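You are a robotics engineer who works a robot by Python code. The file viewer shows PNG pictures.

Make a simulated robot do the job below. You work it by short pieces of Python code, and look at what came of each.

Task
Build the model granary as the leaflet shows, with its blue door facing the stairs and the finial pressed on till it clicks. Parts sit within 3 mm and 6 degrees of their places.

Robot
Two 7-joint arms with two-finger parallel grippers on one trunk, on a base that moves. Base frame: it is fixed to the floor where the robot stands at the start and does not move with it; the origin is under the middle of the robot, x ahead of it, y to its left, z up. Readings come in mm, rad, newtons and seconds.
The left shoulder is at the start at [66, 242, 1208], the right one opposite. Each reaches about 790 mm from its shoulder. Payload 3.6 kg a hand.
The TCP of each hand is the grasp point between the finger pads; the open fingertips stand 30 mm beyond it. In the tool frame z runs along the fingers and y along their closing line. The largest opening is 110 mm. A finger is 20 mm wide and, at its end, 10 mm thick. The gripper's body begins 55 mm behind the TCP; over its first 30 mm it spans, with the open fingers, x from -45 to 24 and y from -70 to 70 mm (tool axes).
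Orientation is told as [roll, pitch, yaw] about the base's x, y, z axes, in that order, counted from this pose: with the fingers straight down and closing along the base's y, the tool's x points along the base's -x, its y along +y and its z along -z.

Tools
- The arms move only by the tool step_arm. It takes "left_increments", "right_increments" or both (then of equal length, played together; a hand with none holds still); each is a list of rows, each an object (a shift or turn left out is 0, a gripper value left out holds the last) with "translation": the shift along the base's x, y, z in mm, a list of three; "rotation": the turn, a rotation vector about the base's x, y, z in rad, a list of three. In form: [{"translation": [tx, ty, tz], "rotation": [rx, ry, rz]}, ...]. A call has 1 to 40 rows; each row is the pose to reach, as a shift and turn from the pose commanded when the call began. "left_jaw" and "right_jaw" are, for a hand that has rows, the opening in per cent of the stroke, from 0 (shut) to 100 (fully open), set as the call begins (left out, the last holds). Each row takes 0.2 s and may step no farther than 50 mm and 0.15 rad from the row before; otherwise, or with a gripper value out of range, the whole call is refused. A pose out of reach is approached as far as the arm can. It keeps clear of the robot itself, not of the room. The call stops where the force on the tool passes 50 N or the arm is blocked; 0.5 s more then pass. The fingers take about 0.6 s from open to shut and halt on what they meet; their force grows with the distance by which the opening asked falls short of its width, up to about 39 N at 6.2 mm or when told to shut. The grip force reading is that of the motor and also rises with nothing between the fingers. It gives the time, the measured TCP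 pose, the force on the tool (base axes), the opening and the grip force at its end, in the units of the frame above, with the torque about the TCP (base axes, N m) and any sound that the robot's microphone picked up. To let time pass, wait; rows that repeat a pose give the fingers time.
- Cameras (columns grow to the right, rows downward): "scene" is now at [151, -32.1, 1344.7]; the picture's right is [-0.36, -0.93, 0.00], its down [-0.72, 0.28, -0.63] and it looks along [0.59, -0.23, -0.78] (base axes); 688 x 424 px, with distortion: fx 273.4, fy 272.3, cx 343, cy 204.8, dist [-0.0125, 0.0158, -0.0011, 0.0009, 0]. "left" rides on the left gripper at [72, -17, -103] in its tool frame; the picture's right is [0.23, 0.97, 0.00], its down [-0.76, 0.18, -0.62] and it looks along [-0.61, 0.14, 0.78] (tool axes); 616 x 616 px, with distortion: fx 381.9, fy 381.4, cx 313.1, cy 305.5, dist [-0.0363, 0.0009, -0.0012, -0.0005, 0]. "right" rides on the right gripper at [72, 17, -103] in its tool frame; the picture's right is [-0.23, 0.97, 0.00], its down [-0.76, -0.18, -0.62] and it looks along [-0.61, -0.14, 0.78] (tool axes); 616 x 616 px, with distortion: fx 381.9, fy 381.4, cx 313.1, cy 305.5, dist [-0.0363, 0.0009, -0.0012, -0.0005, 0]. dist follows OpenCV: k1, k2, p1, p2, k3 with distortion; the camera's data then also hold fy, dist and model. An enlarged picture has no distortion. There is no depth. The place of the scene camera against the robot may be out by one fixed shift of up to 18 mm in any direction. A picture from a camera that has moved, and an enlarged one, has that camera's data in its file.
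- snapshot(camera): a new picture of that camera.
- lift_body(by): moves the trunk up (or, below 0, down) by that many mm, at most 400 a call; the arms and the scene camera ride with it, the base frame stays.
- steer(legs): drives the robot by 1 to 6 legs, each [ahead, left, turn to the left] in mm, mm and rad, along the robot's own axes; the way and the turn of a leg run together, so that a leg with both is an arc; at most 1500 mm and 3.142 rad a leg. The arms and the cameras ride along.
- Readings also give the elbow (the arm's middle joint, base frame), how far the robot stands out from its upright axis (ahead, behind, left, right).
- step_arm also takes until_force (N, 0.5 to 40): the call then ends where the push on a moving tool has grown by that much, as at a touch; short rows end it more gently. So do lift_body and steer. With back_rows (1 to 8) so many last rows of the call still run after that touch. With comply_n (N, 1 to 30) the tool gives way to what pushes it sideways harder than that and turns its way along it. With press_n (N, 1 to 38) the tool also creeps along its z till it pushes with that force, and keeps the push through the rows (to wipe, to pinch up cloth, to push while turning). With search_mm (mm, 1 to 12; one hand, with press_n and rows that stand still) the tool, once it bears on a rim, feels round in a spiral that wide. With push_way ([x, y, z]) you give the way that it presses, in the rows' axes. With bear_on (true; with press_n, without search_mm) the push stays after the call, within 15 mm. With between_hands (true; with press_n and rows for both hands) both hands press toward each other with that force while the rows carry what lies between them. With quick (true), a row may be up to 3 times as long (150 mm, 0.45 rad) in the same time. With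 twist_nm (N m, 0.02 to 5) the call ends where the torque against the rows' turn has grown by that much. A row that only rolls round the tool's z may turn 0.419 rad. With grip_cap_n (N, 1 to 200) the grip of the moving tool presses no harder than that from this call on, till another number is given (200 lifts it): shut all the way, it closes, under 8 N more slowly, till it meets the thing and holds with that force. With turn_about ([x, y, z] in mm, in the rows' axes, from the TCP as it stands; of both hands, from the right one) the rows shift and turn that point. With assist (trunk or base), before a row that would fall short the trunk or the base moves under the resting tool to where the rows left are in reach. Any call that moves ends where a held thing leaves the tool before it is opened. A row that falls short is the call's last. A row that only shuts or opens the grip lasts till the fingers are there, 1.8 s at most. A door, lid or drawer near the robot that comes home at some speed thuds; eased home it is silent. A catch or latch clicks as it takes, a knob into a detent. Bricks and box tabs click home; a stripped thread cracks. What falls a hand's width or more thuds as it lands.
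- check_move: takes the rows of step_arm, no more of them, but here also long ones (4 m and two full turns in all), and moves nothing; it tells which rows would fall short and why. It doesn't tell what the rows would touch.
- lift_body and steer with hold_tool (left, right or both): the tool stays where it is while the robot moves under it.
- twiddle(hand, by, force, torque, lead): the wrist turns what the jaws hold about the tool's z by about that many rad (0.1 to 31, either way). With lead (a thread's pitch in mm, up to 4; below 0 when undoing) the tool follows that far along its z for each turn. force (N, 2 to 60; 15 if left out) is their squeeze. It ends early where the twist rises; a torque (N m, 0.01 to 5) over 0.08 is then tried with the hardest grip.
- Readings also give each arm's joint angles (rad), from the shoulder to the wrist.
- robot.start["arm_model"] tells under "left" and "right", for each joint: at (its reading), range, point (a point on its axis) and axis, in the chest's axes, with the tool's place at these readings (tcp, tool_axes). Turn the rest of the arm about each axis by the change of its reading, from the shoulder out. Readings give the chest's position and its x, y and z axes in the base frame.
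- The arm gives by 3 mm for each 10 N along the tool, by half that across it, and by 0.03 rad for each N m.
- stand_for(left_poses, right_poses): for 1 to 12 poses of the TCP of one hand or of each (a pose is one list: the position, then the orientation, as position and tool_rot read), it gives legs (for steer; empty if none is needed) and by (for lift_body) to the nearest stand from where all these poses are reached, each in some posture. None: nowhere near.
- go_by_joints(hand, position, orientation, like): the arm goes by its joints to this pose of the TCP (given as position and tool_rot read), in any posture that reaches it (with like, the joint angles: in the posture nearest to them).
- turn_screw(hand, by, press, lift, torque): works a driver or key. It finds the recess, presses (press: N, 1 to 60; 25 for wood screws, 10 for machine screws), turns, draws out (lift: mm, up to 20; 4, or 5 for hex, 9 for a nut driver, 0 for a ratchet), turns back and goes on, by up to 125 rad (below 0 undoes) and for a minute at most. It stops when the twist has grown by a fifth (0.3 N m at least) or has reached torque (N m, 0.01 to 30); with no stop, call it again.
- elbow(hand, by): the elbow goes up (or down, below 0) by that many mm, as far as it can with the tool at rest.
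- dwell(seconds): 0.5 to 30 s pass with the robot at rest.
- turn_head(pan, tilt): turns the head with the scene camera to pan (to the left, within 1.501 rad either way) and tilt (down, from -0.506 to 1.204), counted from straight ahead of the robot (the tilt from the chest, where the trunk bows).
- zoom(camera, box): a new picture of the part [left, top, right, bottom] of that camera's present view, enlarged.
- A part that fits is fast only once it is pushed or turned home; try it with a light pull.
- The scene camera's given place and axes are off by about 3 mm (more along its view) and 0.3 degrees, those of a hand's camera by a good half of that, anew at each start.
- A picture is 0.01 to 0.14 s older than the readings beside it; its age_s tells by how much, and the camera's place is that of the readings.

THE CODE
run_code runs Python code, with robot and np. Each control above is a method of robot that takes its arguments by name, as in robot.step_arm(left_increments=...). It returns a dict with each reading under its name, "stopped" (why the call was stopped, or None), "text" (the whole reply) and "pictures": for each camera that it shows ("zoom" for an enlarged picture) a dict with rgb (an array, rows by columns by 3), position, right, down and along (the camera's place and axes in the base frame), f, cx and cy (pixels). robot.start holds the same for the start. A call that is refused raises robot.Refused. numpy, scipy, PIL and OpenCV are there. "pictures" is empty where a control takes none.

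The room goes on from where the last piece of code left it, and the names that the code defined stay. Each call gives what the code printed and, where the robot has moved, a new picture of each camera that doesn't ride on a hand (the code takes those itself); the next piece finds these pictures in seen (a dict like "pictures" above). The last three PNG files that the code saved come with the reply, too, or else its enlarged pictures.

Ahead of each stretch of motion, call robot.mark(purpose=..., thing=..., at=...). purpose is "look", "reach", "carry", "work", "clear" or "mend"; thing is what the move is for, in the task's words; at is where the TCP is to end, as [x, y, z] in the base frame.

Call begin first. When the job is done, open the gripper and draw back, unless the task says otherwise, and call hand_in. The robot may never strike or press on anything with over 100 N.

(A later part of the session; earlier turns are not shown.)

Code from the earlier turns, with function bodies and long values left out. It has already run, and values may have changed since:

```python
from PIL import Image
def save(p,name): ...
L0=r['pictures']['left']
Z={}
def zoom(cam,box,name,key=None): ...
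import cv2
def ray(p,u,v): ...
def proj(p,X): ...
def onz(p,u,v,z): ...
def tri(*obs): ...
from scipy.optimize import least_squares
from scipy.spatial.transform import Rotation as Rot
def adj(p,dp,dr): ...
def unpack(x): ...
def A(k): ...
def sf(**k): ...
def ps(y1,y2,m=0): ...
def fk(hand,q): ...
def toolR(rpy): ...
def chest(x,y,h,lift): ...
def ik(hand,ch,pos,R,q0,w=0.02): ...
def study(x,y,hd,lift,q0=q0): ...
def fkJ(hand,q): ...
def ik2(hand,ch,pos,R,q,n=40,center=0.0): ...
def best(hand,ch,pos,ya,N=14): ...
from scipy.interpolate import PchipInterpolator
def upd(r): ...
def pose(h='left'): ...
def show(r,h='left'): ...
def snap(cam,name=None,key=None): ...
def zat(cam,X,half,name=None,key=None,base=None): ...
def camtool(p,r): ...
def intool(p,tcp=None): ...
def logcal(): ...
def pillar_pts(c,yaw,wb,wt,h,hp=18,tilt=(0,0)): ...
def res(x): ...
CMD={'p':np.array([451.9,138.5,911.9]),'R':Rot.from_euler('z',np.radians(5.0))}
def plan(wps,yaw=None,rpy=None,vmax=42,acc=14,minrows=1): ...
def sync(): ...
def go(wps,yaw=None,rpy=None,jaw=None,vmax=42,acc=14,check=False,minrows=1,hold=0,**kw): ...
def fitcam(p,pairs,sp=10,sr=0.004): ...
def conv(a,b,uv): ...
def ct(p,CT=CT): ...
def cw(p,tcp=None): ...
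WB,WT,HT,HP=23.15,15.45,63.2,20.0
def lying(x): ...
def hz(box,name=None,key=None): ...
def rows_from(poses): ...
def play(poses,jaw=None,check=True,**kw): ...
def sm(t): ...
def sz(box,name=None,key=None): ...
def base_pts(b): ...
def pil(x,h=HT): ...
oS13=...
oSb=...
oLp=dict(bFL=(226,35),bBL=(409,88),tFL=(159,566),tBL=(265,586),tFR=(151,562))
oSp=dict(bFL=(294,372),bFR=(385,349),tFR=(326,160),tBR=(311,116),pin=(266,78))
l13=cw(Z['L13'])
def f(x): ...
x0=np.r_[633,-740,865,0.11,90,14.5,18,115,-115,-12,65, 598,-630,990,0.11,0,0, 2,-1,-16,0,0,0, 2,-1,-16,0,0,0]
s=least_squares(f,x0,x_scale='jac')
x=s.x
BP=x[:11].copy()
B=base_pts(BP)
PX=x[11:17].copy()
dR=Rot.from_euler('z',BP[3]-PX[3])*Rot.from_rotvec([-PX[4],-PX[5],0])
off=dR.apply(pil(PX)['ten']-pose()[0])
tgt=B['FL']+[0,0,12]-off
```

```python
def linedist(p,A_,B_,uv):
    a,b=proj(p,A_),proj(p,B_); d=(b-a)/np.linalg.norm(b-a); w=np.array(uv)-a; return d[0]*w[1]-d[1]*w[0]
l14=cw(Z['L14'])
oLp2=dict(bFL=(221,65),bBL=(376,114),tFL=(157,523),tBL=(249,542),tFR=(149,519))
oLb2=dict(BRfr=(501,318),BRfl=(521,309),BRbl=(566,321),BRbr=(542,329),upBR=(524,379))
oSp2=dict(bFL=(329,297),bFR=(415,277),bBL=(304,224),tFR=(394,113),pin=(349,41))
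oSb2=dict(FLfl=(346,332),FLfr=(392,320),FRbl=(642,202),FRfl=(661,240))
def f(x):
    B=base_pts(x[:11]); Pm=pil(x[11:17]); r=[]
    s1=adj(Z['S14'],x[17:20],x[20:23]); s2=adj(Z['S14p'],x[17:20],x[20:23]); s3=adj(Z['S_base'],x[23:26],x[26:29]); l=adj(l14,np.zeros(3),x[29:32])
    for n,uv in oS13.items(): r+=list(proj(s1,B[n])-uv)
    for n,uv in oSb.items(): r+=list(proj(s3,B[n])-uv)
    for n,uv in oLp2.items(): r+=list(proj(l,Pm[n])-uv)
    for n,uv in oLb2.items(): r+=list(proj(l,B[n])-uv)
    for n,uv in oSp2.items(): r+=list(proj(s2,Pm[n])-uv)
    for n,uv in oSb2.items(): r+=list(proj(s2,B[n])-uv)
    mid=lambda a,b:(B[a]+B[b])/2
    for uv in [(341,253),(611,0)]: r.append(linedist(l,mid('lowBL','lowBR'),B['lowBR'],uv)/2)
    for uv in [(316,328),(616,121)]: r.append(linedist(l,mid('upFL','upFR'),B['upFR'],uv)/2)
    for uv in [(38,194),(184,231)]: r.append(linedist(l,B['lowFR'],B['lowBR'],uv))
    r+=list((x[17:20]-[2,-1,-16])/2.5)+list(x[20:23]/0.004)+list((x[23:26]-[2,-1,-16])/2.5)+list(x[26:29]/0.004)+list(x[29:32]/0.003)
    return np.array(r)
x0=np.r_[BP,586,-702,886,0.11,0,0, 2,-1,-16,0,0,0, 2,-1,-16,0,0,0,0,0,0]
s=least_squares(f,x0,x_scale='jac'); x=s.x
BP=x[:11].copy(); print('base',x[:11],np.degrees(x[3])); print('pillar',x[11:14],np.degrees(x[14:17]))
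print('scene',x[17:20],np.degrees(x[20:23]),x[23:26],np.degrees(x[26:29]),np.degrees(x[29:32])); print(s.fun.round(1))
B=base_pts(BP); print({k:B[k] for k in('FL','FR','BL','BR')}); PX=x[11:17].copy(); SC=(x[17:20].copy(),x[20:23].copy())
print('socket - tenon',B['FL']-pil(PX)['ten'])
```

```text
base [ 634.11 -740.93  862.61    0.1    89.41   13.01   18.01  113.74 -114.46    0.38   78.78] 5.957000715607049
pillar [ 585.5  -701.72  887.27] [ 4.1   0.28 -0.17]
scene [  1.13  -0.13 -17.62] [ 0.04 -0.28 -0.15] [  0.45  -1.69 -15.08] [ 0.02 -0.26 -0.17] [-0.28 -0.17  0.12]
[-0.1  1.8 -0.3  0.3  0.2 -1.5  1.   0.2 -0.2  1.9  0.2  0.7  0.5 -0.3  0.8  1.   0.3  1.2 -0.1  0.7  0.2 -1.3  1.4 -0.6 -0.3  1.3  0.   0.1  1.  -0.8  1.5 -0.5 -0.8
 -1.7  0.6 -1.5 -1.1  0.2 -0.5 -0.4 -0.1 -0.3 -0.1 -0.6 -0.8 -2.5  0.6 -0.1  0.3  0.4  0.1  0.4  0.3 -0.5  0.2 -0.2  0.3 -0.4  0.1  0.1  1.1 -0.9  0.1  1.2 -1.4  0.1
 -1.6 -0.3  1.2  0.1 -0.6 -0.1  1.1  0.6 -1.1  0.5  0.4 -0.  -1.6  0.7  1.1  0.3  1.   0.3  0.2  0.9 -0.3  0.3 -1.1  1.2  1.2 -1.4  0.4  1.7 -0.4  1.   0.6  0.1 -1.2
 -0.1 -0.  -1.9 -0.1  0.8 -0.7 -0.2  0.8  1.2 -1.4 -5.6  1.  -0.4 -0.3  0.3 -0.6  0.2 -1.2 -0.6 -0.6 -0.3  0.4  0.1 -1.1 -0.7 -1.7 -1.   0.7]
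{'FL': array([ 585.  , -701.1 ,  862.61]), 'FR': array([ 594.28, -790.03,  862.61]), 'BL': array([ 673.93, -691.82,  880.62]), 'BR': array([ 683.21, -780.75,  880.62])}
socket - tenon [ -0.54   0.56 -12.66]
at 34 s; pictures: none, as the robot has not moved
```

```python
dR=Rot.from_euler('z',np.radians(1.0)); off=pil(PX)['ten']-pose()[0]
d=B['FL']-pil(PX)['ten']-(dR.apply(off)-off)
R1=dR*CMD['R']; p0=CMD['p'].copy()
poses=[(p0+[d[0],d[1],-z],R1) for z in (3,7,10.5,13.5,16.5,19.5,22,24,25.5,27)]
r=play(poses,check=False,until_force=3)
print([ (k,v) for k,v in r.items() if k not in robot.start])
sz([300,195,360,250],'a.png','S15p')
hz([230,0,500,230],'b.png','L15');
```

```text
stop: stopped in row 5 (left hand): the force on the tool changed by as much as was asked; the commanded pose now lies on the row's line, as far along as the tool got | t 35.9 pos [581.1, -675.7, 962.0] rot deg [1.89, -66.92, -83.65] F [1.0, -0.3, 1.3] M [-0.07, -0.04, 0.05] gap 4.6 gf 20.3
   q [0.829, 0.984, -1.171, 2.145, 1.11, -0.407, 0.084] elbow [488.2, -223.5, 1065.3] chest [179.0, -629.0, 1210.2] base [134.7, -610.4, -0.34]
    left joints allow a turn about the tool's z of : [5.585, -3.142]
    stopped in row 5 (left hand) : the force on the tool changed by as much as was asked; the commanded pose now lies on the row's line, as far along as the tool got
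   cmd [ 581.1 -675.7  962. ] meas-cmd [0. 0. 0.]
[("left joints allow a turn about the tool's z of", [5.585, -3.142]), ('stopped in row 5 (left hand)', "the force on the tool changed by as much as was asked; the commanded pose now lies on the row's line, as far along as the tool got")]
at 36 s; pictures: scene, a.png, b.png
```

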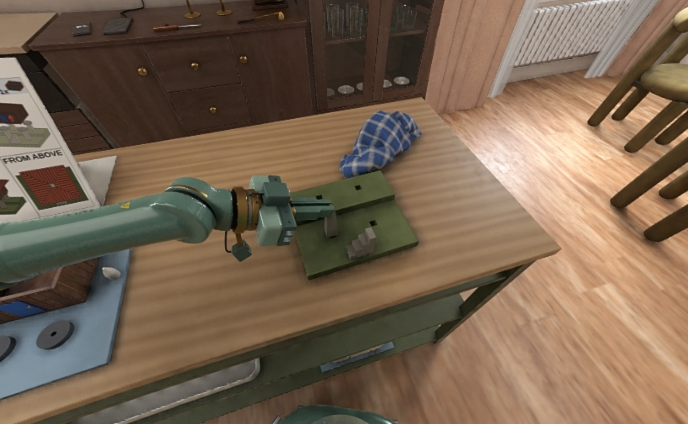

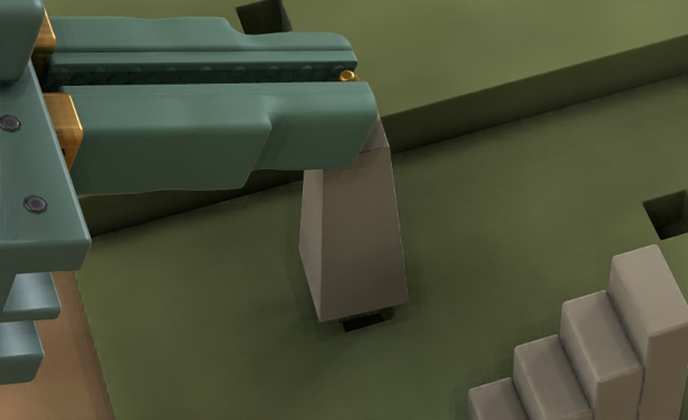

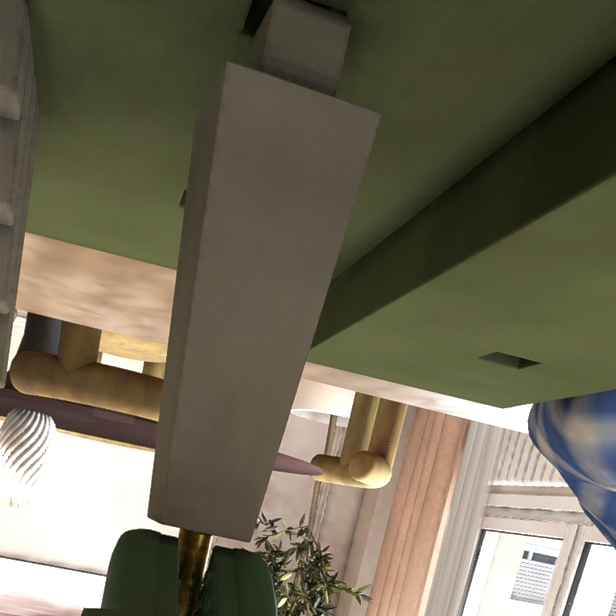

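```python
hz([300,0,400,50],'a.png','L15b')
sz([312,215,352,245],'b.png','S15b')
im=Z['L15b']['rgb'].astype(float); Image.fromarray(np.clip((im/255)**0.6*300,0,255).astype(np.uint8)).save('a.png')
im=Z['S15b']['rgb'].astype(float); Image.fromarray(np.clip((im/255)**0.6*300,0,255).astype(np.uint8)).save('b.png')
```

```text
at 36 s; pictures: a.png, b.png
```

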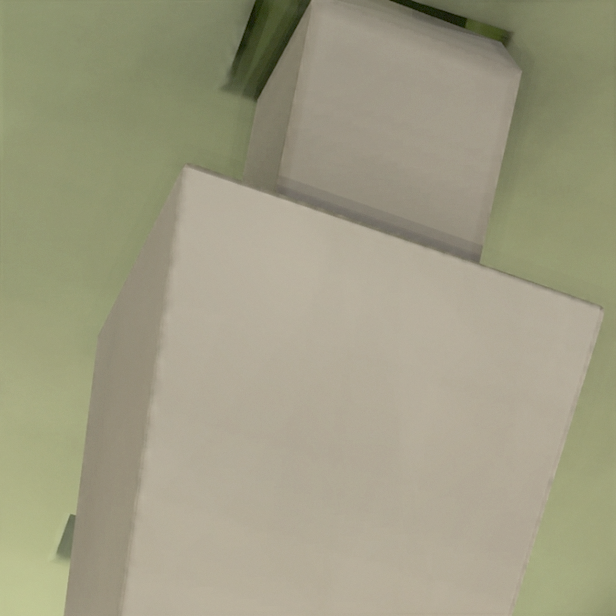

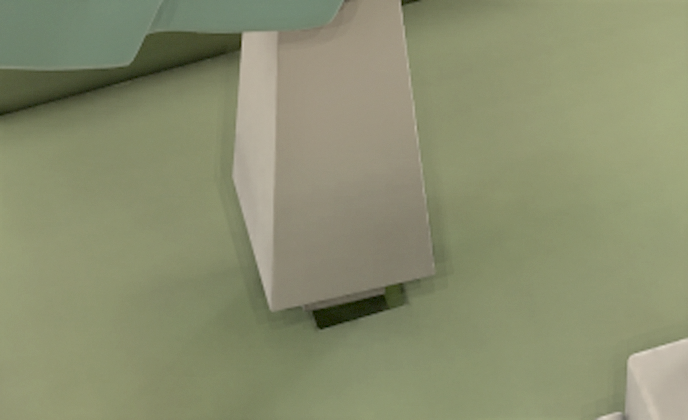

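```python
tc=pose(); la=cw(Z['L15'],tc); lb=cw(Z['L15b'],tc)
def pil2(x,tw,tl,h=HT):
    R=Rot.from_rotvec([x[4],x[5],0]).as_matrix()@Rot.from_euler('z',x[3]).as_matrix(); o=pil(x,h)
    for n,(sx,sy) in {'FR':(-1,-1),'FL':(-1,1),'BL':(1,1),'BR':(1,-1)}.items():
        o['n'+n]=x[:3]+R@[sx*tw/2,sy*tw/2,-tl]; o['m'+n]=x[:3]+R@[sx*tw/2,sy*tw/2,0]
    return o
def f(x):
    B=base_pts(x[:11]); Pm=pil2(x[11:17],x[32],x[33]); r=[]
    S=lambda k: adj(Z[k],x[17:20],x[20:23]); s3=adj(Z['S_base'],x[23:26],x[26:29]); l=adj(la,np.zeros(3),x[29:32]); l2=adj(lb,np.zeros(3),x[29:32])
    s14=adj(Z['S14'],x[17:20]+Z['S15b']['position']-Z['S14']['position'],x[20:23])
    for n,uv in oS13.items(): r+=list((proj(s14,B[n])-uv)/1.5)
    for n,uv in oSb.items(): r+=list(proj(s3,B[n])-uv)
    for n,uv in dict(bFL=(226,61),bBL=(380,115),tFL=(157,522),tBL=(250,542)).items(): r+=list(proj(l,Pm[n])-uv)
    for n,uv in dict(BRfr=(478,358),BRfl=(497,352),BRbl=(541,362),BRbr=(520,369),upBR=(504,407)).items(): r+=list(proj(l,B[n])-uv)
    for n,uv in dict(bFL=(187,165),bBL=(604,308),bFR=(98,335),nBL=(521,72),nFR=(259,100)).items(): r+=list((proj(l2,Pm[n])-uv)/2)
    for n,uv in dict(FLfr=(222,88),FLbl=(514,33),FRfr=(55,558)).items(): r+=list((proj(l2,B[n])-uv)/2)
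    r.append(linedist(l2,Pm['nFL'],Pm['mFL'],(277,188))/2)
    for n,uv in dict(bFL=(271,311),bFR=(434,274),bBL=(233,176),nFL=(307,311),nFR=(385,293)).items(): r+=list((proj(S('S15b'),Pm[n])-uv)/1.5)
    for n,uv in dict(FLfl=(318,329),FLfr=(409,306)).items(): r+=list((proj(S('S15b'),B[n])-uv)/1.5)
    for n,uv in dict(pin=(347,74),tFR=(389,146)).items(): r+=list((proj(S('S15p'),Pm[n])-uv))
    r+=list((x[17:20]-[2,-1,-16])/2.5)+list(x[20:23]/0.004)+list((x[23:26]-[2,-1,-16])/2.5)+list(x[26:29]/0.004)+list(x[29:32]/0.003)
    return np.array(r)
x0=np.r_[BP,586,-702,876,0.11,0,0, 2,-1,-16,0,0,0, 2,-1,-16,0,0,0,0,0,0,11.5,11]
s=least_squares(f,x0,x_scale='jac'); x=s.x
BP2=x[:11].copy(); print('base',x[:11],np.degrees(x[3])); print('pillar',x[11:14],np.degrees(x[14:17]),'tenon',x[32:])
print('scene',x[17:20],np.degrees(x[20:23]),x[23:26],np.degrees(x[26:29]),np.degrees(x[29:32])); print(s.fun.round(1)[68:])
B2=base_pts(BP2); print({k:B2[k] for k in('FL','FR','BL','BR')}); PX=x[11:17].copy()
print('socket - tenon',B2['FL']-pil(PX)['ten'])
```

```text
base [ 633.22 -741.32  863.51    0.11   89.07   13.5    17.61  113.51 -114.12   -0.31   78.72] 6.086911213996789
pillar [ 585.26 -700.24  876.62] [ 2.55  0.7  -0.68] tenon [11.73 11.56]
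scene [  2.34   0.35 -17.71] [-0.12 -0.15 -0.1 ] [  0.44  -3.87 -15.05] [-0.03 -0.15 -0.1 ] [-0.15  0.05 -0.02]
[ 1.7 -0.4 -0.3 -1.2  2.   1.8 -1.7  0.8 -2.5 -0.2  1.1 -1.2  2.8  0.4 -0.9 -0.3 -1.   1.   0.1 -0.1 -2.2  0.6  2.2 -0.7 -0.6  0.   0.1 -0.   1.  -0.9 -1.2  0.2  0.1
  0.7 -0.3  1.1 -0.4 -0.1 -0.1  1.3  0.1 -1.4  0.4 -0.2  0.3 -0.4  0.8 -0.9 -1.4 -0.2  0.5 -0.4  0.3  0.1  0.5 -0.7 -0.5 -0.6 -0.4 -0.6 -1.1  0.4 -0.1 -0.6 -0.4 -0.8
  0.3 -0.1]
{'FL': array([ 584.21, -701.76,  863.51]), 'FR': array([ 593.66, -790.33,  863.51]), 'BL': array([ 672.78, -692.32,  881.12]), 'BR': array([ 682.23, -780.89,  881.12])}
socket - tenon [-1.19 -1.67 -1.12]
at 36 s; pictures: none, as the robot has not moved
```

```python
dR=Rot.from_euler('z',np.radians(2.5))*Rot.from_rotvec(np.radians([-0.6,0.5,0])); w=pose()[0]-pil(PX)['ten']
d=np.array([-1.2,-1.5,0])+dR.apply(w)-w; print(d)
R1=dR*CMD['R']; p0=CMD['p'].copy()
poses=[(p0+d+[0,0,-z],R1) for z in (-1.5,-1.5,0.5,2.5,5,7.5,10,12,13.5,15,16)]
r=play(poses,check=False,until_force=3)
sz([300,195,360,250],'a.png','S16p')
hz([230,0,500,230],'b.png','L16');
```

```text
[-1.46 -0.66 -0.23]
stop: stopped in row 11 (left hand): the force on the tool changed by as much as was asked; the commanded pose now lies on the row's line, as far along as the tool got | t 38.6 pos [580.1, -676.1, 948.0] rot deg [0.34, -67.15, -79.98] F [0.1, 0.1, 1.9] M [0.01, 0.01, 0.0] gap 4.6 gf 20.3
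   q [0.735, 0.956, -1.112, 2.14, 0.981, -0.417, 0.178] elbow [479.4, -222.5, 1047.2] chest [179.0, -629.0, 1210.2] base [134.7, -610.4, -0.34]
    left joints allow a turn about the tool's z of : [5.585, -3.142]
    stopped in row 11 (left hand) : the force on the tool changed by as much as was asked; the commanded pose now lies on the row's line, as far along as the tool got
   cmd [ 580.1 -676.1  948. ] meas-cmd [0. 0. 0.]
at 39 s; pictures: scene, a.png, b.png
```

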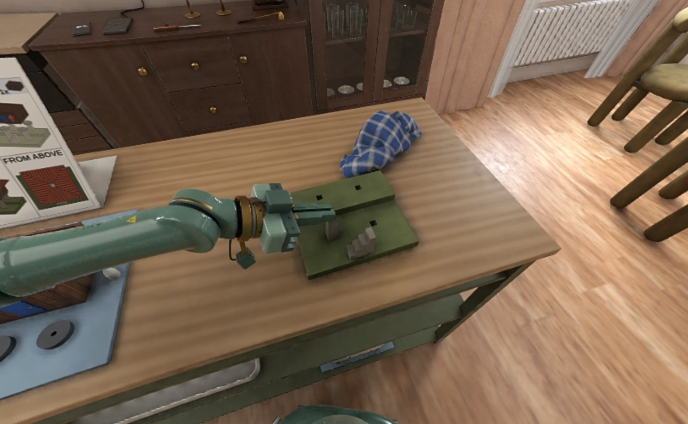

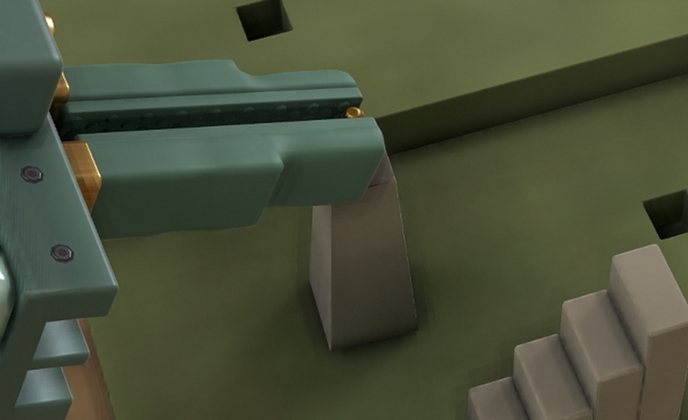

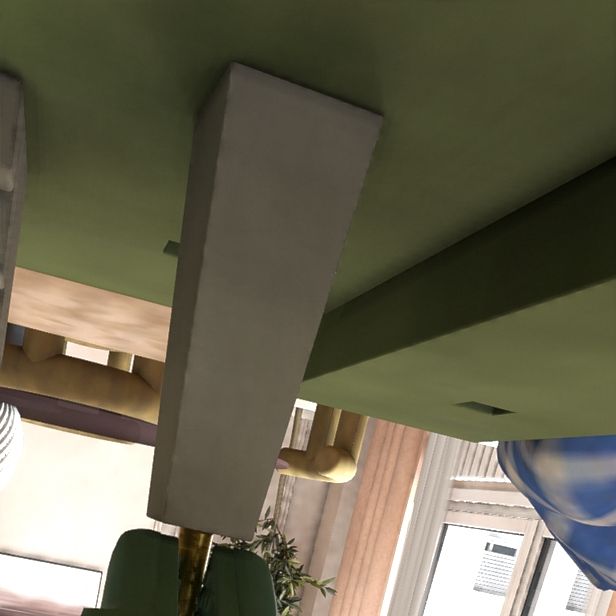

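```python
SC=(x[17:20].copy(),x[20:23].copy()); B=B2; BP=BP2
s16=adj(Z['S16p'],*SC)
a_,b_,c_=[onz(s16,*uv,863.5) for uv in [(331,350),(418,329),(309,277)]]
print(a_,b_,c_,np.degrees(np.arctan2(-(a_-b_)[0],(a_-b_)[1])),np.degrees(np.arctan2((c_-a_)[1],(c_-a_)[0])),(b_+c_)/2)
l=cw(Z['L16'])
def f(x):
    m=pil(np.r_[x[:4],x[4:6]])
    return np.concatenate([proj(l,m[n])-uv for n,uv in dict(bFL=(231,62),bBL=(384,116),bFR=(197,115),tFL=(159,520),tBL=(252,541),tFR=(147,515)).items()]+[(proj(s16,m[n]+x[6:9])-uv) for n,uv in dict(bFL=(331,350),bFR=(418,329),bBL=(309,277),pin=(354,111),tFR=(396,180)).items()])
s=least_squares(f,[584,-701,863,0.1,0,0,0,0,0]); print(s.x[:3],np.degrees(s.x[3:6]),s.x[6:],s.fun.round(1))
```

```text
[ 572.37 -691.28  863.5 ] [ 573.54 -714.67  863.5 ] [ 595.88 -689.91  863.5 ] 2.8779213909926322 3.3406297476399835 [ 584.71 -702.29  863.5 ]
[ 584.88 -701.25  861.94] [ 3.09  0.51 -0.38] [ 1.09 -1.04 -0.65] [ 2.1 -3.2 -1.5 -1.4 -0.1  5.   2.3  1.2 -2.4 -0.6 -0.8 -0.2 -0.6 -0.3 -2.   0.2  0.3  0.9  1.5 -0.3  0.6 -0.4]
at 39 s; pictures: none, as the robot has not moved
```

```python
robot.mark(purpose='carry',thing='tall pillar',at=CMD['p'].tolist())
w=pose()[0]-np.array([584.9,-701.3,862]); p0=CMD['p'].copy(); R0=CMD['R']
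def tw(a,dz):
    dR=Rot.from_euler('z',np.radians(a)); return (p0+dR.apply(w)-w+[0,0,dz],dR*R0)
r=play([tw(0,1.8),tw(1.5,1.8),tw(3,1.8),tw(3,1.0),tw(3,0.3)],check=False)
sz([300,195,360,250],'a.png','S17p')
s17=adj(Z['S17p'],*SC)
hz([230,0,500,230],'b.png','L17');
```

```text
stop: None | t 39.8 pos [577.8, -677.1, 947.8] rot deg [-0.8, -67.32, -75.86] F [0.0, -0.9, 0.2] M [-0.01, -0.04, 0.06] gap 4.6 gf 20.3
   q [0.646, 0.929, -1.023, 2.169, 0.867, -0.483, 0.298] elbow [468.2, -225.9, 1036.4] chest [179.2, -629.0, 1210.2] base [134.7, -610.4, -0.34]
    left joints allow a turn about the tool's z of : [5.585, -3.142]
   cmd [ 578.79 -676.39  948.3 ] meas-cmd [-0.99 -0.71 -0.5 ]
at 40 s; pictures: scene, a.png, b.png
```

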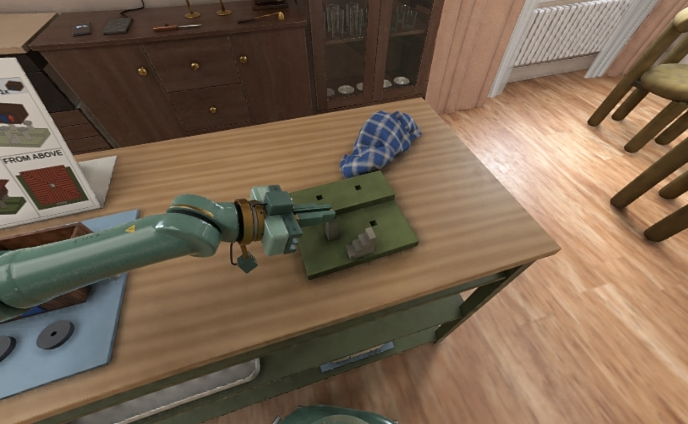

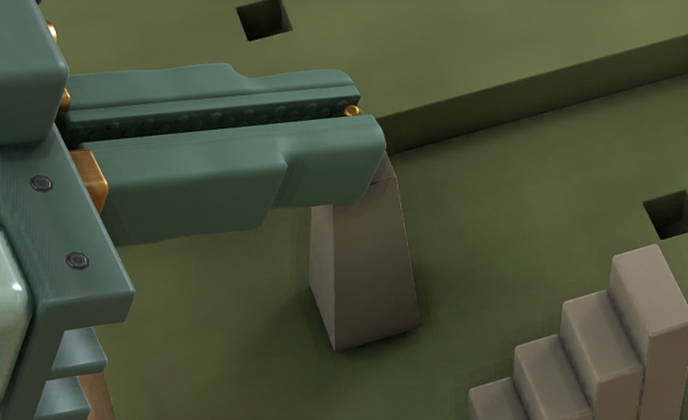

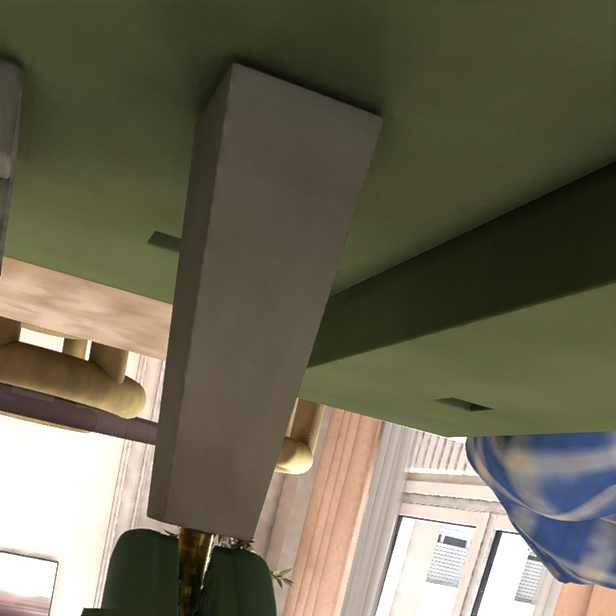

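```python
def path(wps,R1=None,span=(0,1),vmax=45,acc=12,dec=9,wmax=0.13):
    p0,R0=CMD['p'],CMD['R']
    P=np.vstack([p0,np.array(wps,float).reshape(-1,3)])
    d=np.r_[0,np.cumsum(np.maximum(np.linalg.norm(np.diff(P,axis=0),axis=1),1e-3))]
    f=PchipInterpolator(d,P,axis=0) if len(P)>2 else (lambda s:P[0]+np.outer(s/d[-1],P[1]-P[0]))
    ss=np.linspace(0,d[-1],800); Q=f(ss); L=np.r_[0,np.cumsum(np.linalg.norm(np.diff(Q,axis=0),axis=1)+1e-9)]
    rv=(R1*R0.inv()).as_rotvec() if R1 is not None else np.zeros(3)
    n=1
    while True:
        i=np.arange(1,n+1); v=np.minimum(vmax,np.minimum(acc*i,dec*(n+1-i)))
        s=np.cumsum(v)/v.sum(); a=sm((s-span[0])/(span[1]-span[0]))
        if v.sum()>=L[-1] and np.linalg.norm(rv)*np.diff(np.r_[0,a]).max()<wmax: break
        n+=1
    return [(np.array([np.interp(u*L[-1],L,Q[:,k]) for k in range(3)]),Rot.from_rotvec(rv*b)*R0) for u,b in zip(s,a)]
def YAW(d): return Rot.from_euler('z',np.radians(d))
def here(n): return [(CMD['p'].copy(),CMD['R'])]*n
robot.mark(purpose='clear',thing='tall pillar',at=(CMD['p']+[-6,30,35]).tolist())
p0=CMD['p'].copy()
ps=here(2)+path([p0+[-4,16,14],p0+[-6,40,60],[600,-560,1055],[600,-400,1060],[550,-170,1050],[480,-60,1020],[466.3,-40.6,996]],YAW(5),span=(0.06,0.8))
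print(len(ps)); print(robot.check_move(left_increments=rows_from(ps))['text'])
```

```text
34
every row is in reach
at 40 s; pictures: scene
```

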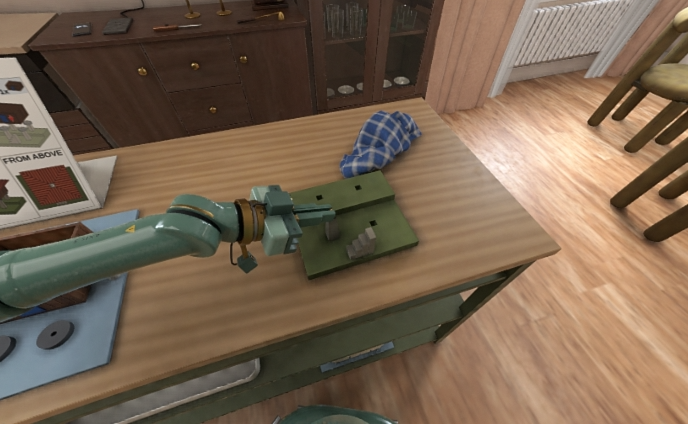

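```python
r=play(here(2)+path([p0+[-4,16,14],p0+[-6,30,40]],vmax=20,acc=8),jaw=18,check=False)
sz([300,195,360,250],'a.png','S18p')
robot.mark(purpose='reach',thing='tall pillar',at=[466.3,-40.6,959])
r=play(path([[600,-560,1055],[600,-400,1060],[550,-170,1050],[480,-60,1020],[466.3,-40.6,996]],YAW(5),span=(0.0,0.8)))
def hzat(X,half,name=None,key=None):
    c=cw(L0,(CMD['p'],CMD['R'])); u,v=proj(c,X)
    return hz([int(max(0,u-half)),int(max(0,v-half)),int(min(616,u+half)),int(min(616,v+half))],name,key)
hzat([466,-40,912],65,'b.png','L19')
snap('left','c.png');
```

```text
stop: None | t 41.8 pos [571.3, -646.0, 989.8] rot deg [-0.23, -66.92, -76.38] F [-0.2, 0.3, 0.9] M [-0.02, -0.01, 0.02] gap 18.8 gf 0.2
   q [0.681, 1.075, -0.981, 2.307, 0.948, -0.508, 0.351] elbow [465.1, -197.2, 1073.0] chest [179.2, -629.0, 1210.2] base [134.7, -610.4, -0.34]
    left joints allow a turn about the tool's z of : [5.411, -2.967]
   cmd [ 572.79 -646.39  988.3 ] meas-cmd [-1.49  0.39  1.5 ]
stop: None | t 48.3 pos [464.5, -38.9, 994.9] rot deg [-0.11, 0.17, 4.87] F [-0.7, 0.7, 0.1] M [0.04, 0.01, 0.0] gap 18.8 gf 0.1
   q [0.963, 2.313, -1.522, 1.831, 2.283, -1.152, 0.154] elbow [232.8, -125.3, 1336.0] chest [179.3, -628.6, 1211.7] base [134.7, -610.4, -0.34]
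    left joints allow a turn about the tool's z of : [4.014, -3.316]
   cmd [466.3 -40.6 996. ] meas-cmd [-1.8  1.7 -1.1]
at 48 s; pictures: scene, a.png, b.png, c.png
```

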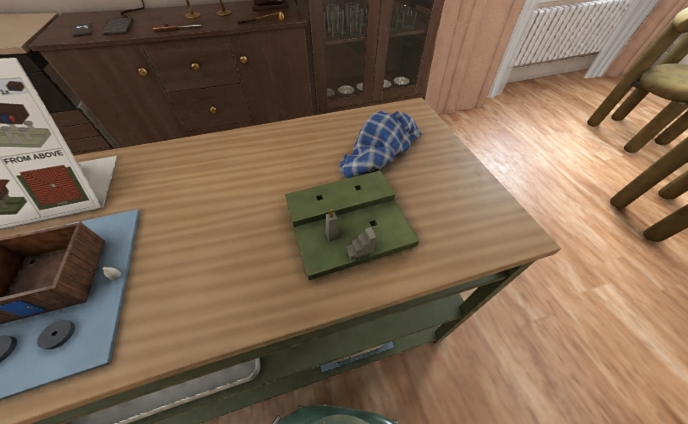

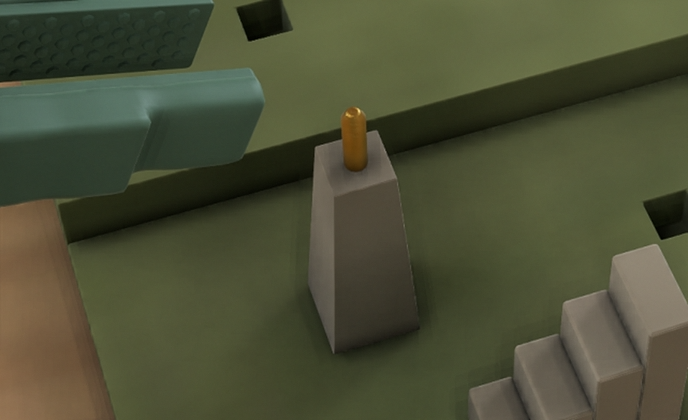

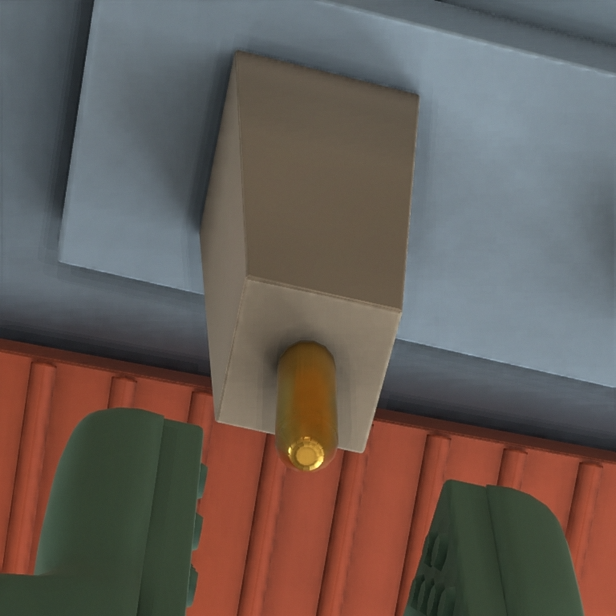

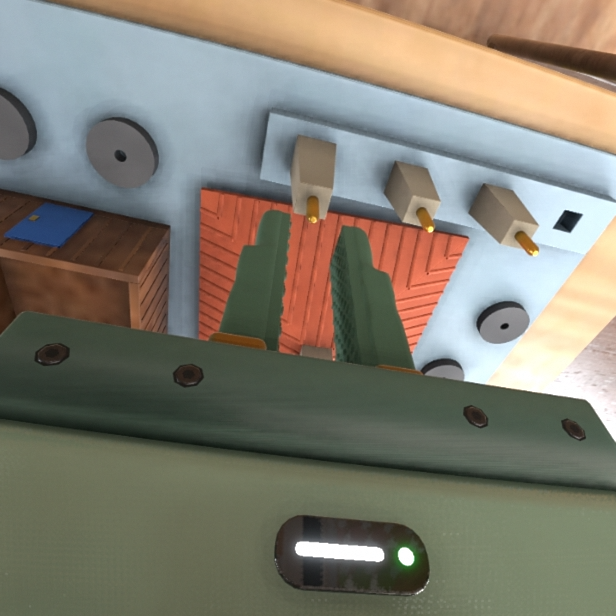

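```python
from scipy.ndimage import map_coordinates, gaussian_filter
def prep(p):
    if 'g' not in p:
        im=np.sqrt(p['rgb'].astype(float)/255)*255
        p['g']=np.stack([gaussian_filter(im[...,c],1.0) for c in range(3)],-1)
    return p['g']
def seg(a,b,n=8,t0=0.12,t1=0.88):
    t=np.linspace(t0,t1,n)[:,None]; d=(b-a)/np.linalg.norm(b-a); return a+(b-a)*t, np.tile(d,(n,1))
def circ(c,r,R=np.eye(3),a0=0,a1=360,n=24):
    a=np.radians(np.linspace(a0,a1,n,endpoint=(a1-a0<360)))
    return c+r*np.c_[np.cos(a),np.sin(a),0*a]@R.T, np.c_[-np.sin(a),np.cos(a),0*a]@R.T
def cat(l): return np.vstack([a for a,b in l]),np.vstack([b for a,b in l])
def edgefit(fn,x0,prior=None,radii=(10,5,3,3),draw=None,gmin=1.5):
    # fn(x) -> list of (picture, camera, points, tangents)
    x=np.array(x0,float)
    for Rr in radii:
        T=[]
        for p,c,X,D in fn(x):
            g=prep(p); uv=proj(c,X); t=proj(c,X+0.1*D)-uv; t/=np.linalg.norm(t,axis=1)[:,None]; nn=np.c_[-t[:,1],t[:,0]]
            s=np.arange(-Rr-1,Rr+1.01,0.25); al=np.arange(-3,3.1,1.5)
            Q=uv[:,None,None,:]+s[None,:,None,None]*nn[:,None,None,:]+al[None,None,:,None]*t[:,None,None,:]
            V=np.stack([map_coordinates(g[...,k],[Q[...,1],Q[...,0]],order=1,mode='nearest').mean(-1) for k in range(3)],-1)
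            G=np.linalg.norm(V[:,8:]-V[:,:-8],axis=-1)/2; sc=s[4:-4]
            j=(G*np.exp(-0.5*(sc/(1.5*Rr))**2)).argmax(1); gm=G[np.arange(len(j)),j]
            H,W=g.shape[:2]; ok=(gm>gmin)&(j>0)&(j<len(sc)-1)&(uv[:,0]>3)&(uv[:,0]<W-4)&(uv[:,1]>3)&(uv[:,1]<H-4)
            T.append((uv+sc[j][:,None]*nn,nn,ok))
        def res(x):
            r=[((proj(c,X)-q)*nn).sum(1)[ok] for (p,c,X,D),(q,nn,ok) in zip(fn(x),T)]
            return np.concatenate(r+([prior(x)] if prior else []))
        s_=least_squares(res,x,loss='cauchy',f_scale=max(0.7,Rr/4),x_scale='jac'); x=s_.x
    n=sum(t[2].sum() for t in T); r=s_.fun[:n]
    print('edges used',n,'of',sum(len(t[2]) for t in T),'median |r|',round(np.median(np.abs(r)),2),'>1.5px',int((np.abs(r)>1.5).sum()))
    if draw:
        ims={}
        for (p,c,X,D),(q,nn,ok) in zip(fn(x),T):
            im=ims.setdefault(id(p),np.ascontiguousarray(np.clip((p['rgb']/255.)**0.75*270,0,255).astype(np.uint8)))
            for a,o in zip(proj(c,X),ok): cv2.circle(im,(int(a[0]*16),int(a[1]*16)),22,(255,0,0) if o else (0,0,255),-1,cv2.LINE_AA,4)
        for nme,im in zip(draw,ims.values()): Image.fromarray(im).save(nme)
    return x
PE=[('bFR','bFL'),('bFR','tFR'),('bFL','tFL'),('bFR','bBR'),('bBR','tBR'),('tFR','tFL'),('tFR','tBR'),('tFL','tBL')]
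def pilm(x,h,wb=None,wt=None):
    R=Rot.from_rotvec([x[4],x[5],0]).as_matrix()@Rot.from_euler('z',x[3]).as_matrix()
    o={k:x[:3]+R@v for k,v in pillar_pts(np.zeros(3),0,wb or WB,wt or WT,h,HP).items()}; o['ten']=x[:3]+R@[0,0,-12]; o['top']=x[:3]+R@[0,0,h]; o['R']=R; return o
def piledges(m,E=PE,back=True):
    l=[seg(m[a],m[b]) for a,b in E]
    if back: l+=[seg(m['tBR'],m['tBL'],3,0.08,0.3)]
    return cat(l)
p=Z['L19']; c=cw(p,(CMD['p'],pose()[1]))
def f(x):
    m=pilm(np.r_[x,0,0],HT); return np.concatenate([proj(c,m[n])-uv for n,uv in dict(bFR=(235,52),bFL=(419,96),tFR=(246,277),tFL=(402,311),tBR=(215,420),tBL=(364,452),pin=(306,455)).items()])
s=least_squares(f,[466,-40,865,0.09]); print(s.x[:3],np.degrees(s.x[3]),s.fun.round(1))
x=edgefit(lambda x:[(p,c,*piledges(pilm(x,x[6],x[7],x[8])))],np.r_[s.x,0,0,HT,WB,WT],prior=lambda x:np.r_[x[4:6]/0.002,(x[2]-865)/0.5,(x[6:]-[HT,WB,WT])/[1,.3,.3]],radii=(4,3,2),draw=['a.png'])
print(x[:3],np.degrees(x[3:6]),x[6:])
```

```text
[464.6  -40.72 866.75] 5.122323512583112 [ 2.  -0.3 -0.3 -0.7  0.3 -0.8 -1.6 -0.5  1.2  1.3 -1.1  0.2 -0.2  0.6]
edges used 64 of 67 median |r| 0.23 >1.5px 0
[464.94 -40.89 865.07] [ 4.92 -0.25 -0.01] [63.93 23.49 15.81]
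at 48 s; pictures: a.png
```

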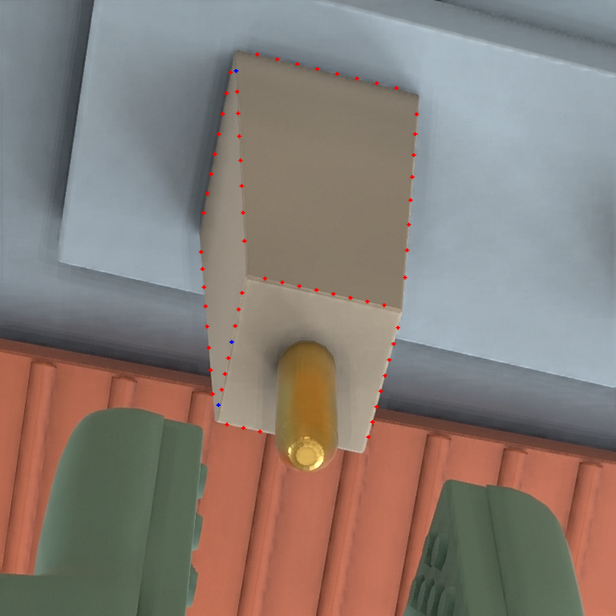

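```python
X19=x.copy(); c19=c
r=play(path([[464.9,-40.9,961.5]],YAW(5),vmax=15,acc=8,dec=5),check=False)
p=hzat([465,-41,905],85,None,'L20'); c=cw(p,(CMD['p'],pose()[1]))
def fn(x):
    m=pilm(x,x[6],x[7],x[8]); E=piledges(m)
    return [(p,adj(c,x[9:12],np.zeros(3)),*E),(Z['L19'],c19,*E)]
x=edgefit(fn,np.r_[X19,0,0,0],prior=lambda x:np.r_[x[4:6]/0.004,(x[2]-865)/3,(x[6:9]-[HT,WB,WT])/[2,1,1],x[9:12]/0.5],radii=(12,6,3,2),draw=['a.png'])
print(x[:3],np.degrees(x[3:6]),x[6:9],x[9:], 'top - tcp',pilm(x,x[6])['top']-CMD['p']-x[9:12])
```

```text
stop: None | t 49.5 pos [463.3, -40.9, 961.3] rot deg [-0.11, 0.17, 4.87] F [1.5, 0.4, -0.4] M [0.0, 0.01, 0.01] gap 18.8 gf 0.0
   q [1.0, 2.257, -1.607, 1.82, 2.203, -1.075, 0.159] elbow [240.5, -115.1, 1318.5] chest [179.4, -626.3, 1209.8] base [134.7, -610.4, -0.34]
    left joints allow a turn about the tool's z of : [3.491, -3.491]
   cmd [464.9 -40.9 961.5] meas-cmd [-1.6  0.  -0.2]
edges used 123 of 134 median |r| 0.25 >1.5px 0
[464.83 -40.9  865.41] [ 4.9  -0.18 -0.14] [64.25 23.53 15.7 ] [0.18 0.18 1.54] top - tcp [ -0.42   0.02 -33.38]
at 49 s; pictures: scene, a.png
```

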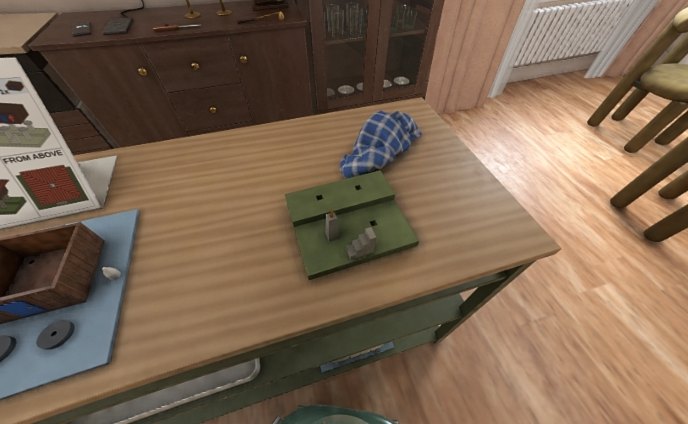

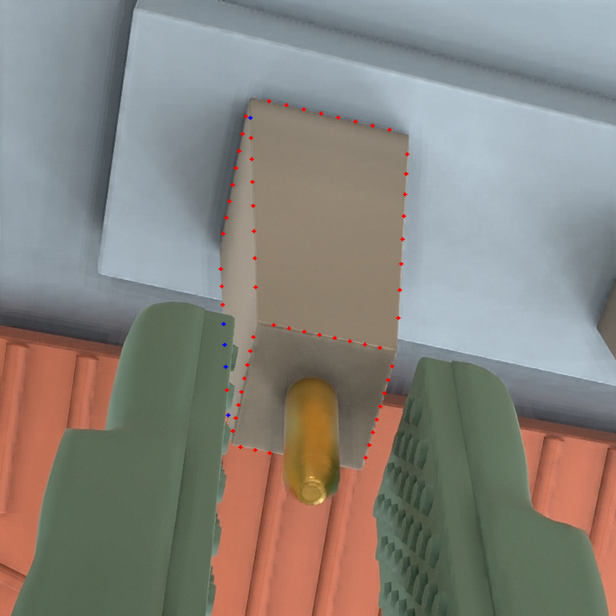

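```python
WB,WT,HT=23.45,15.7,64.0
p0=CMD['p'].copy()
r=play([(p0+[-0.2,0,-1.5],CMD['R'])]*3,jaw=0,check=False,grip_cap_n=22)
hz([230,100,400,270],'a.png','L21')
robot.mark(purpose='carry',thing='tall pillar',at=[593.7,-790.3,959])
r=play(path([CMD['p']+[0,0,22]],vmax=10,acc=5,dec=6),check=False)
hz([230,100,400,270],'b.png','L22');
```

```text
stop: None | t 50.5 pos [463.2, -41.7, 959.5] rot deg [-0.17, 0.17, 5.5] F [0.5, 0.2, 0.1] M [0.0, 0.0, 0.01] gap 4.6 gf 39.2
   q [0.997, 2.253, -1.611, 1.822, 2.199, -1.066, 0.168] elbow [240.8, -117.7, 1322.5] chest [179.4, -626.3, 1209.8] base [134.7, -610.4, -0.34]
    left_mean force : [0.54, -0.24, 0.07]
    right_mean force : [-0.42, 0.22, 0.28]
    left joints allow a turn about the tool's z of : [3.491, -3.491]
   cmd [464.7 -40.9 960. ] meas-cmd [-1.5 -0.8 -0.5]
stop: None | t 51.6 pos [463.6, -39.8, 983.3] rot deg [0.4, 0.0, 5.39] F [-0.3, 0.0, -0.4] M [-0.04, 0.0, -0.02] gap 4.6 gf 23.6
   q [0.974, 2.297, -1.55, 1.838, 2.239, -1.117, 0.173] elbow [234.2, -121.2, 1332.7] chest [179.4, -626.2, 1209.8] base [134.7, -610.4, -0.34]
    left joints allow a turn about the tool's z of : [4.014, -3.491]
   cmd [464.7 -40.9 982. ] meas-cmd [-1.1  1.1  1.3]
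at 52 s; pictures: scene, a.png, b.png
```

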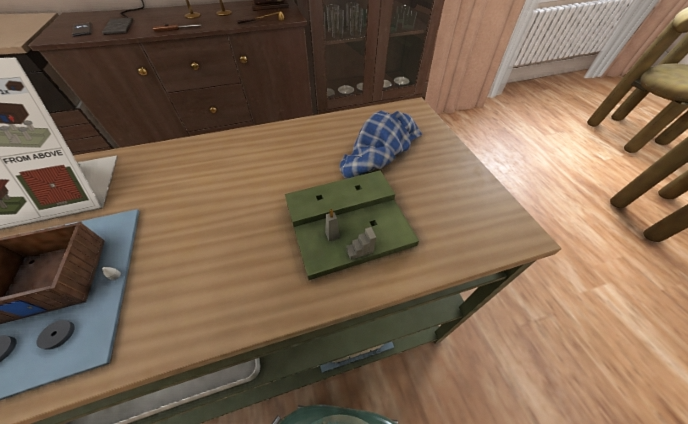

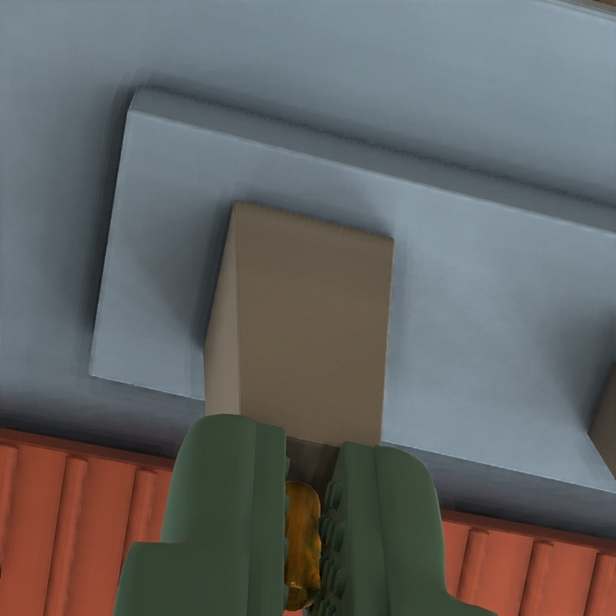

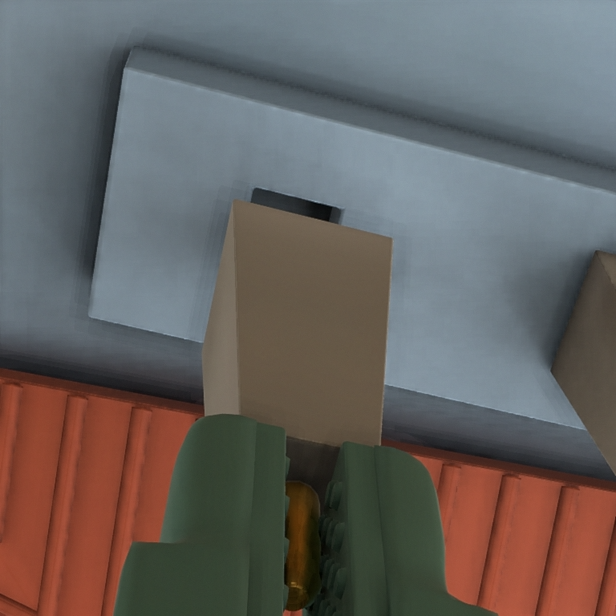

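```python
tgt=np.array([593.9,-790.2,863.5+9+12+64+32])
r=play(path([[468,-46,1020],[500,-95,1062],[560,-200,1078],[605,-400,1082],[605,-690,1084],[596,-775,1055],tgt+[0,0,35],tgt],YAW(5.7),span=(0.1,0.8),acc=10,dec=7))
hz([230,100,400,270],'a.png','L23')
hz([170,40,560,400],'b.png','L23w')
sz([340,185,405,245],'c.png','S23');
```

```text
stop: None | t 57.7 pos [592.9, -791.0, 980.4] rot deg [0.23, 0.0, 5.79] F [0.2, 0.7, -1.4] M [0.0, 0.01, 0.02] gap 4.6 gf 24.1
   q [1.449, 0.112, -1.349, 1.401, 2.023, -2.126, 2.421] elbow [571.6, -507.5, 1138.3] chest [178.7, -627.6, 1210.4] base [134.7, -610.4, -0.34]
    left joints allow a turn about the tool's z of : [5.76, -1.396]
   cmd [ 593.9 -790.2  980.5] meas-cmd [-1.  -0.8 -0.1]
at 58 s; pictures: scene, a.png, b.png, c.png
```

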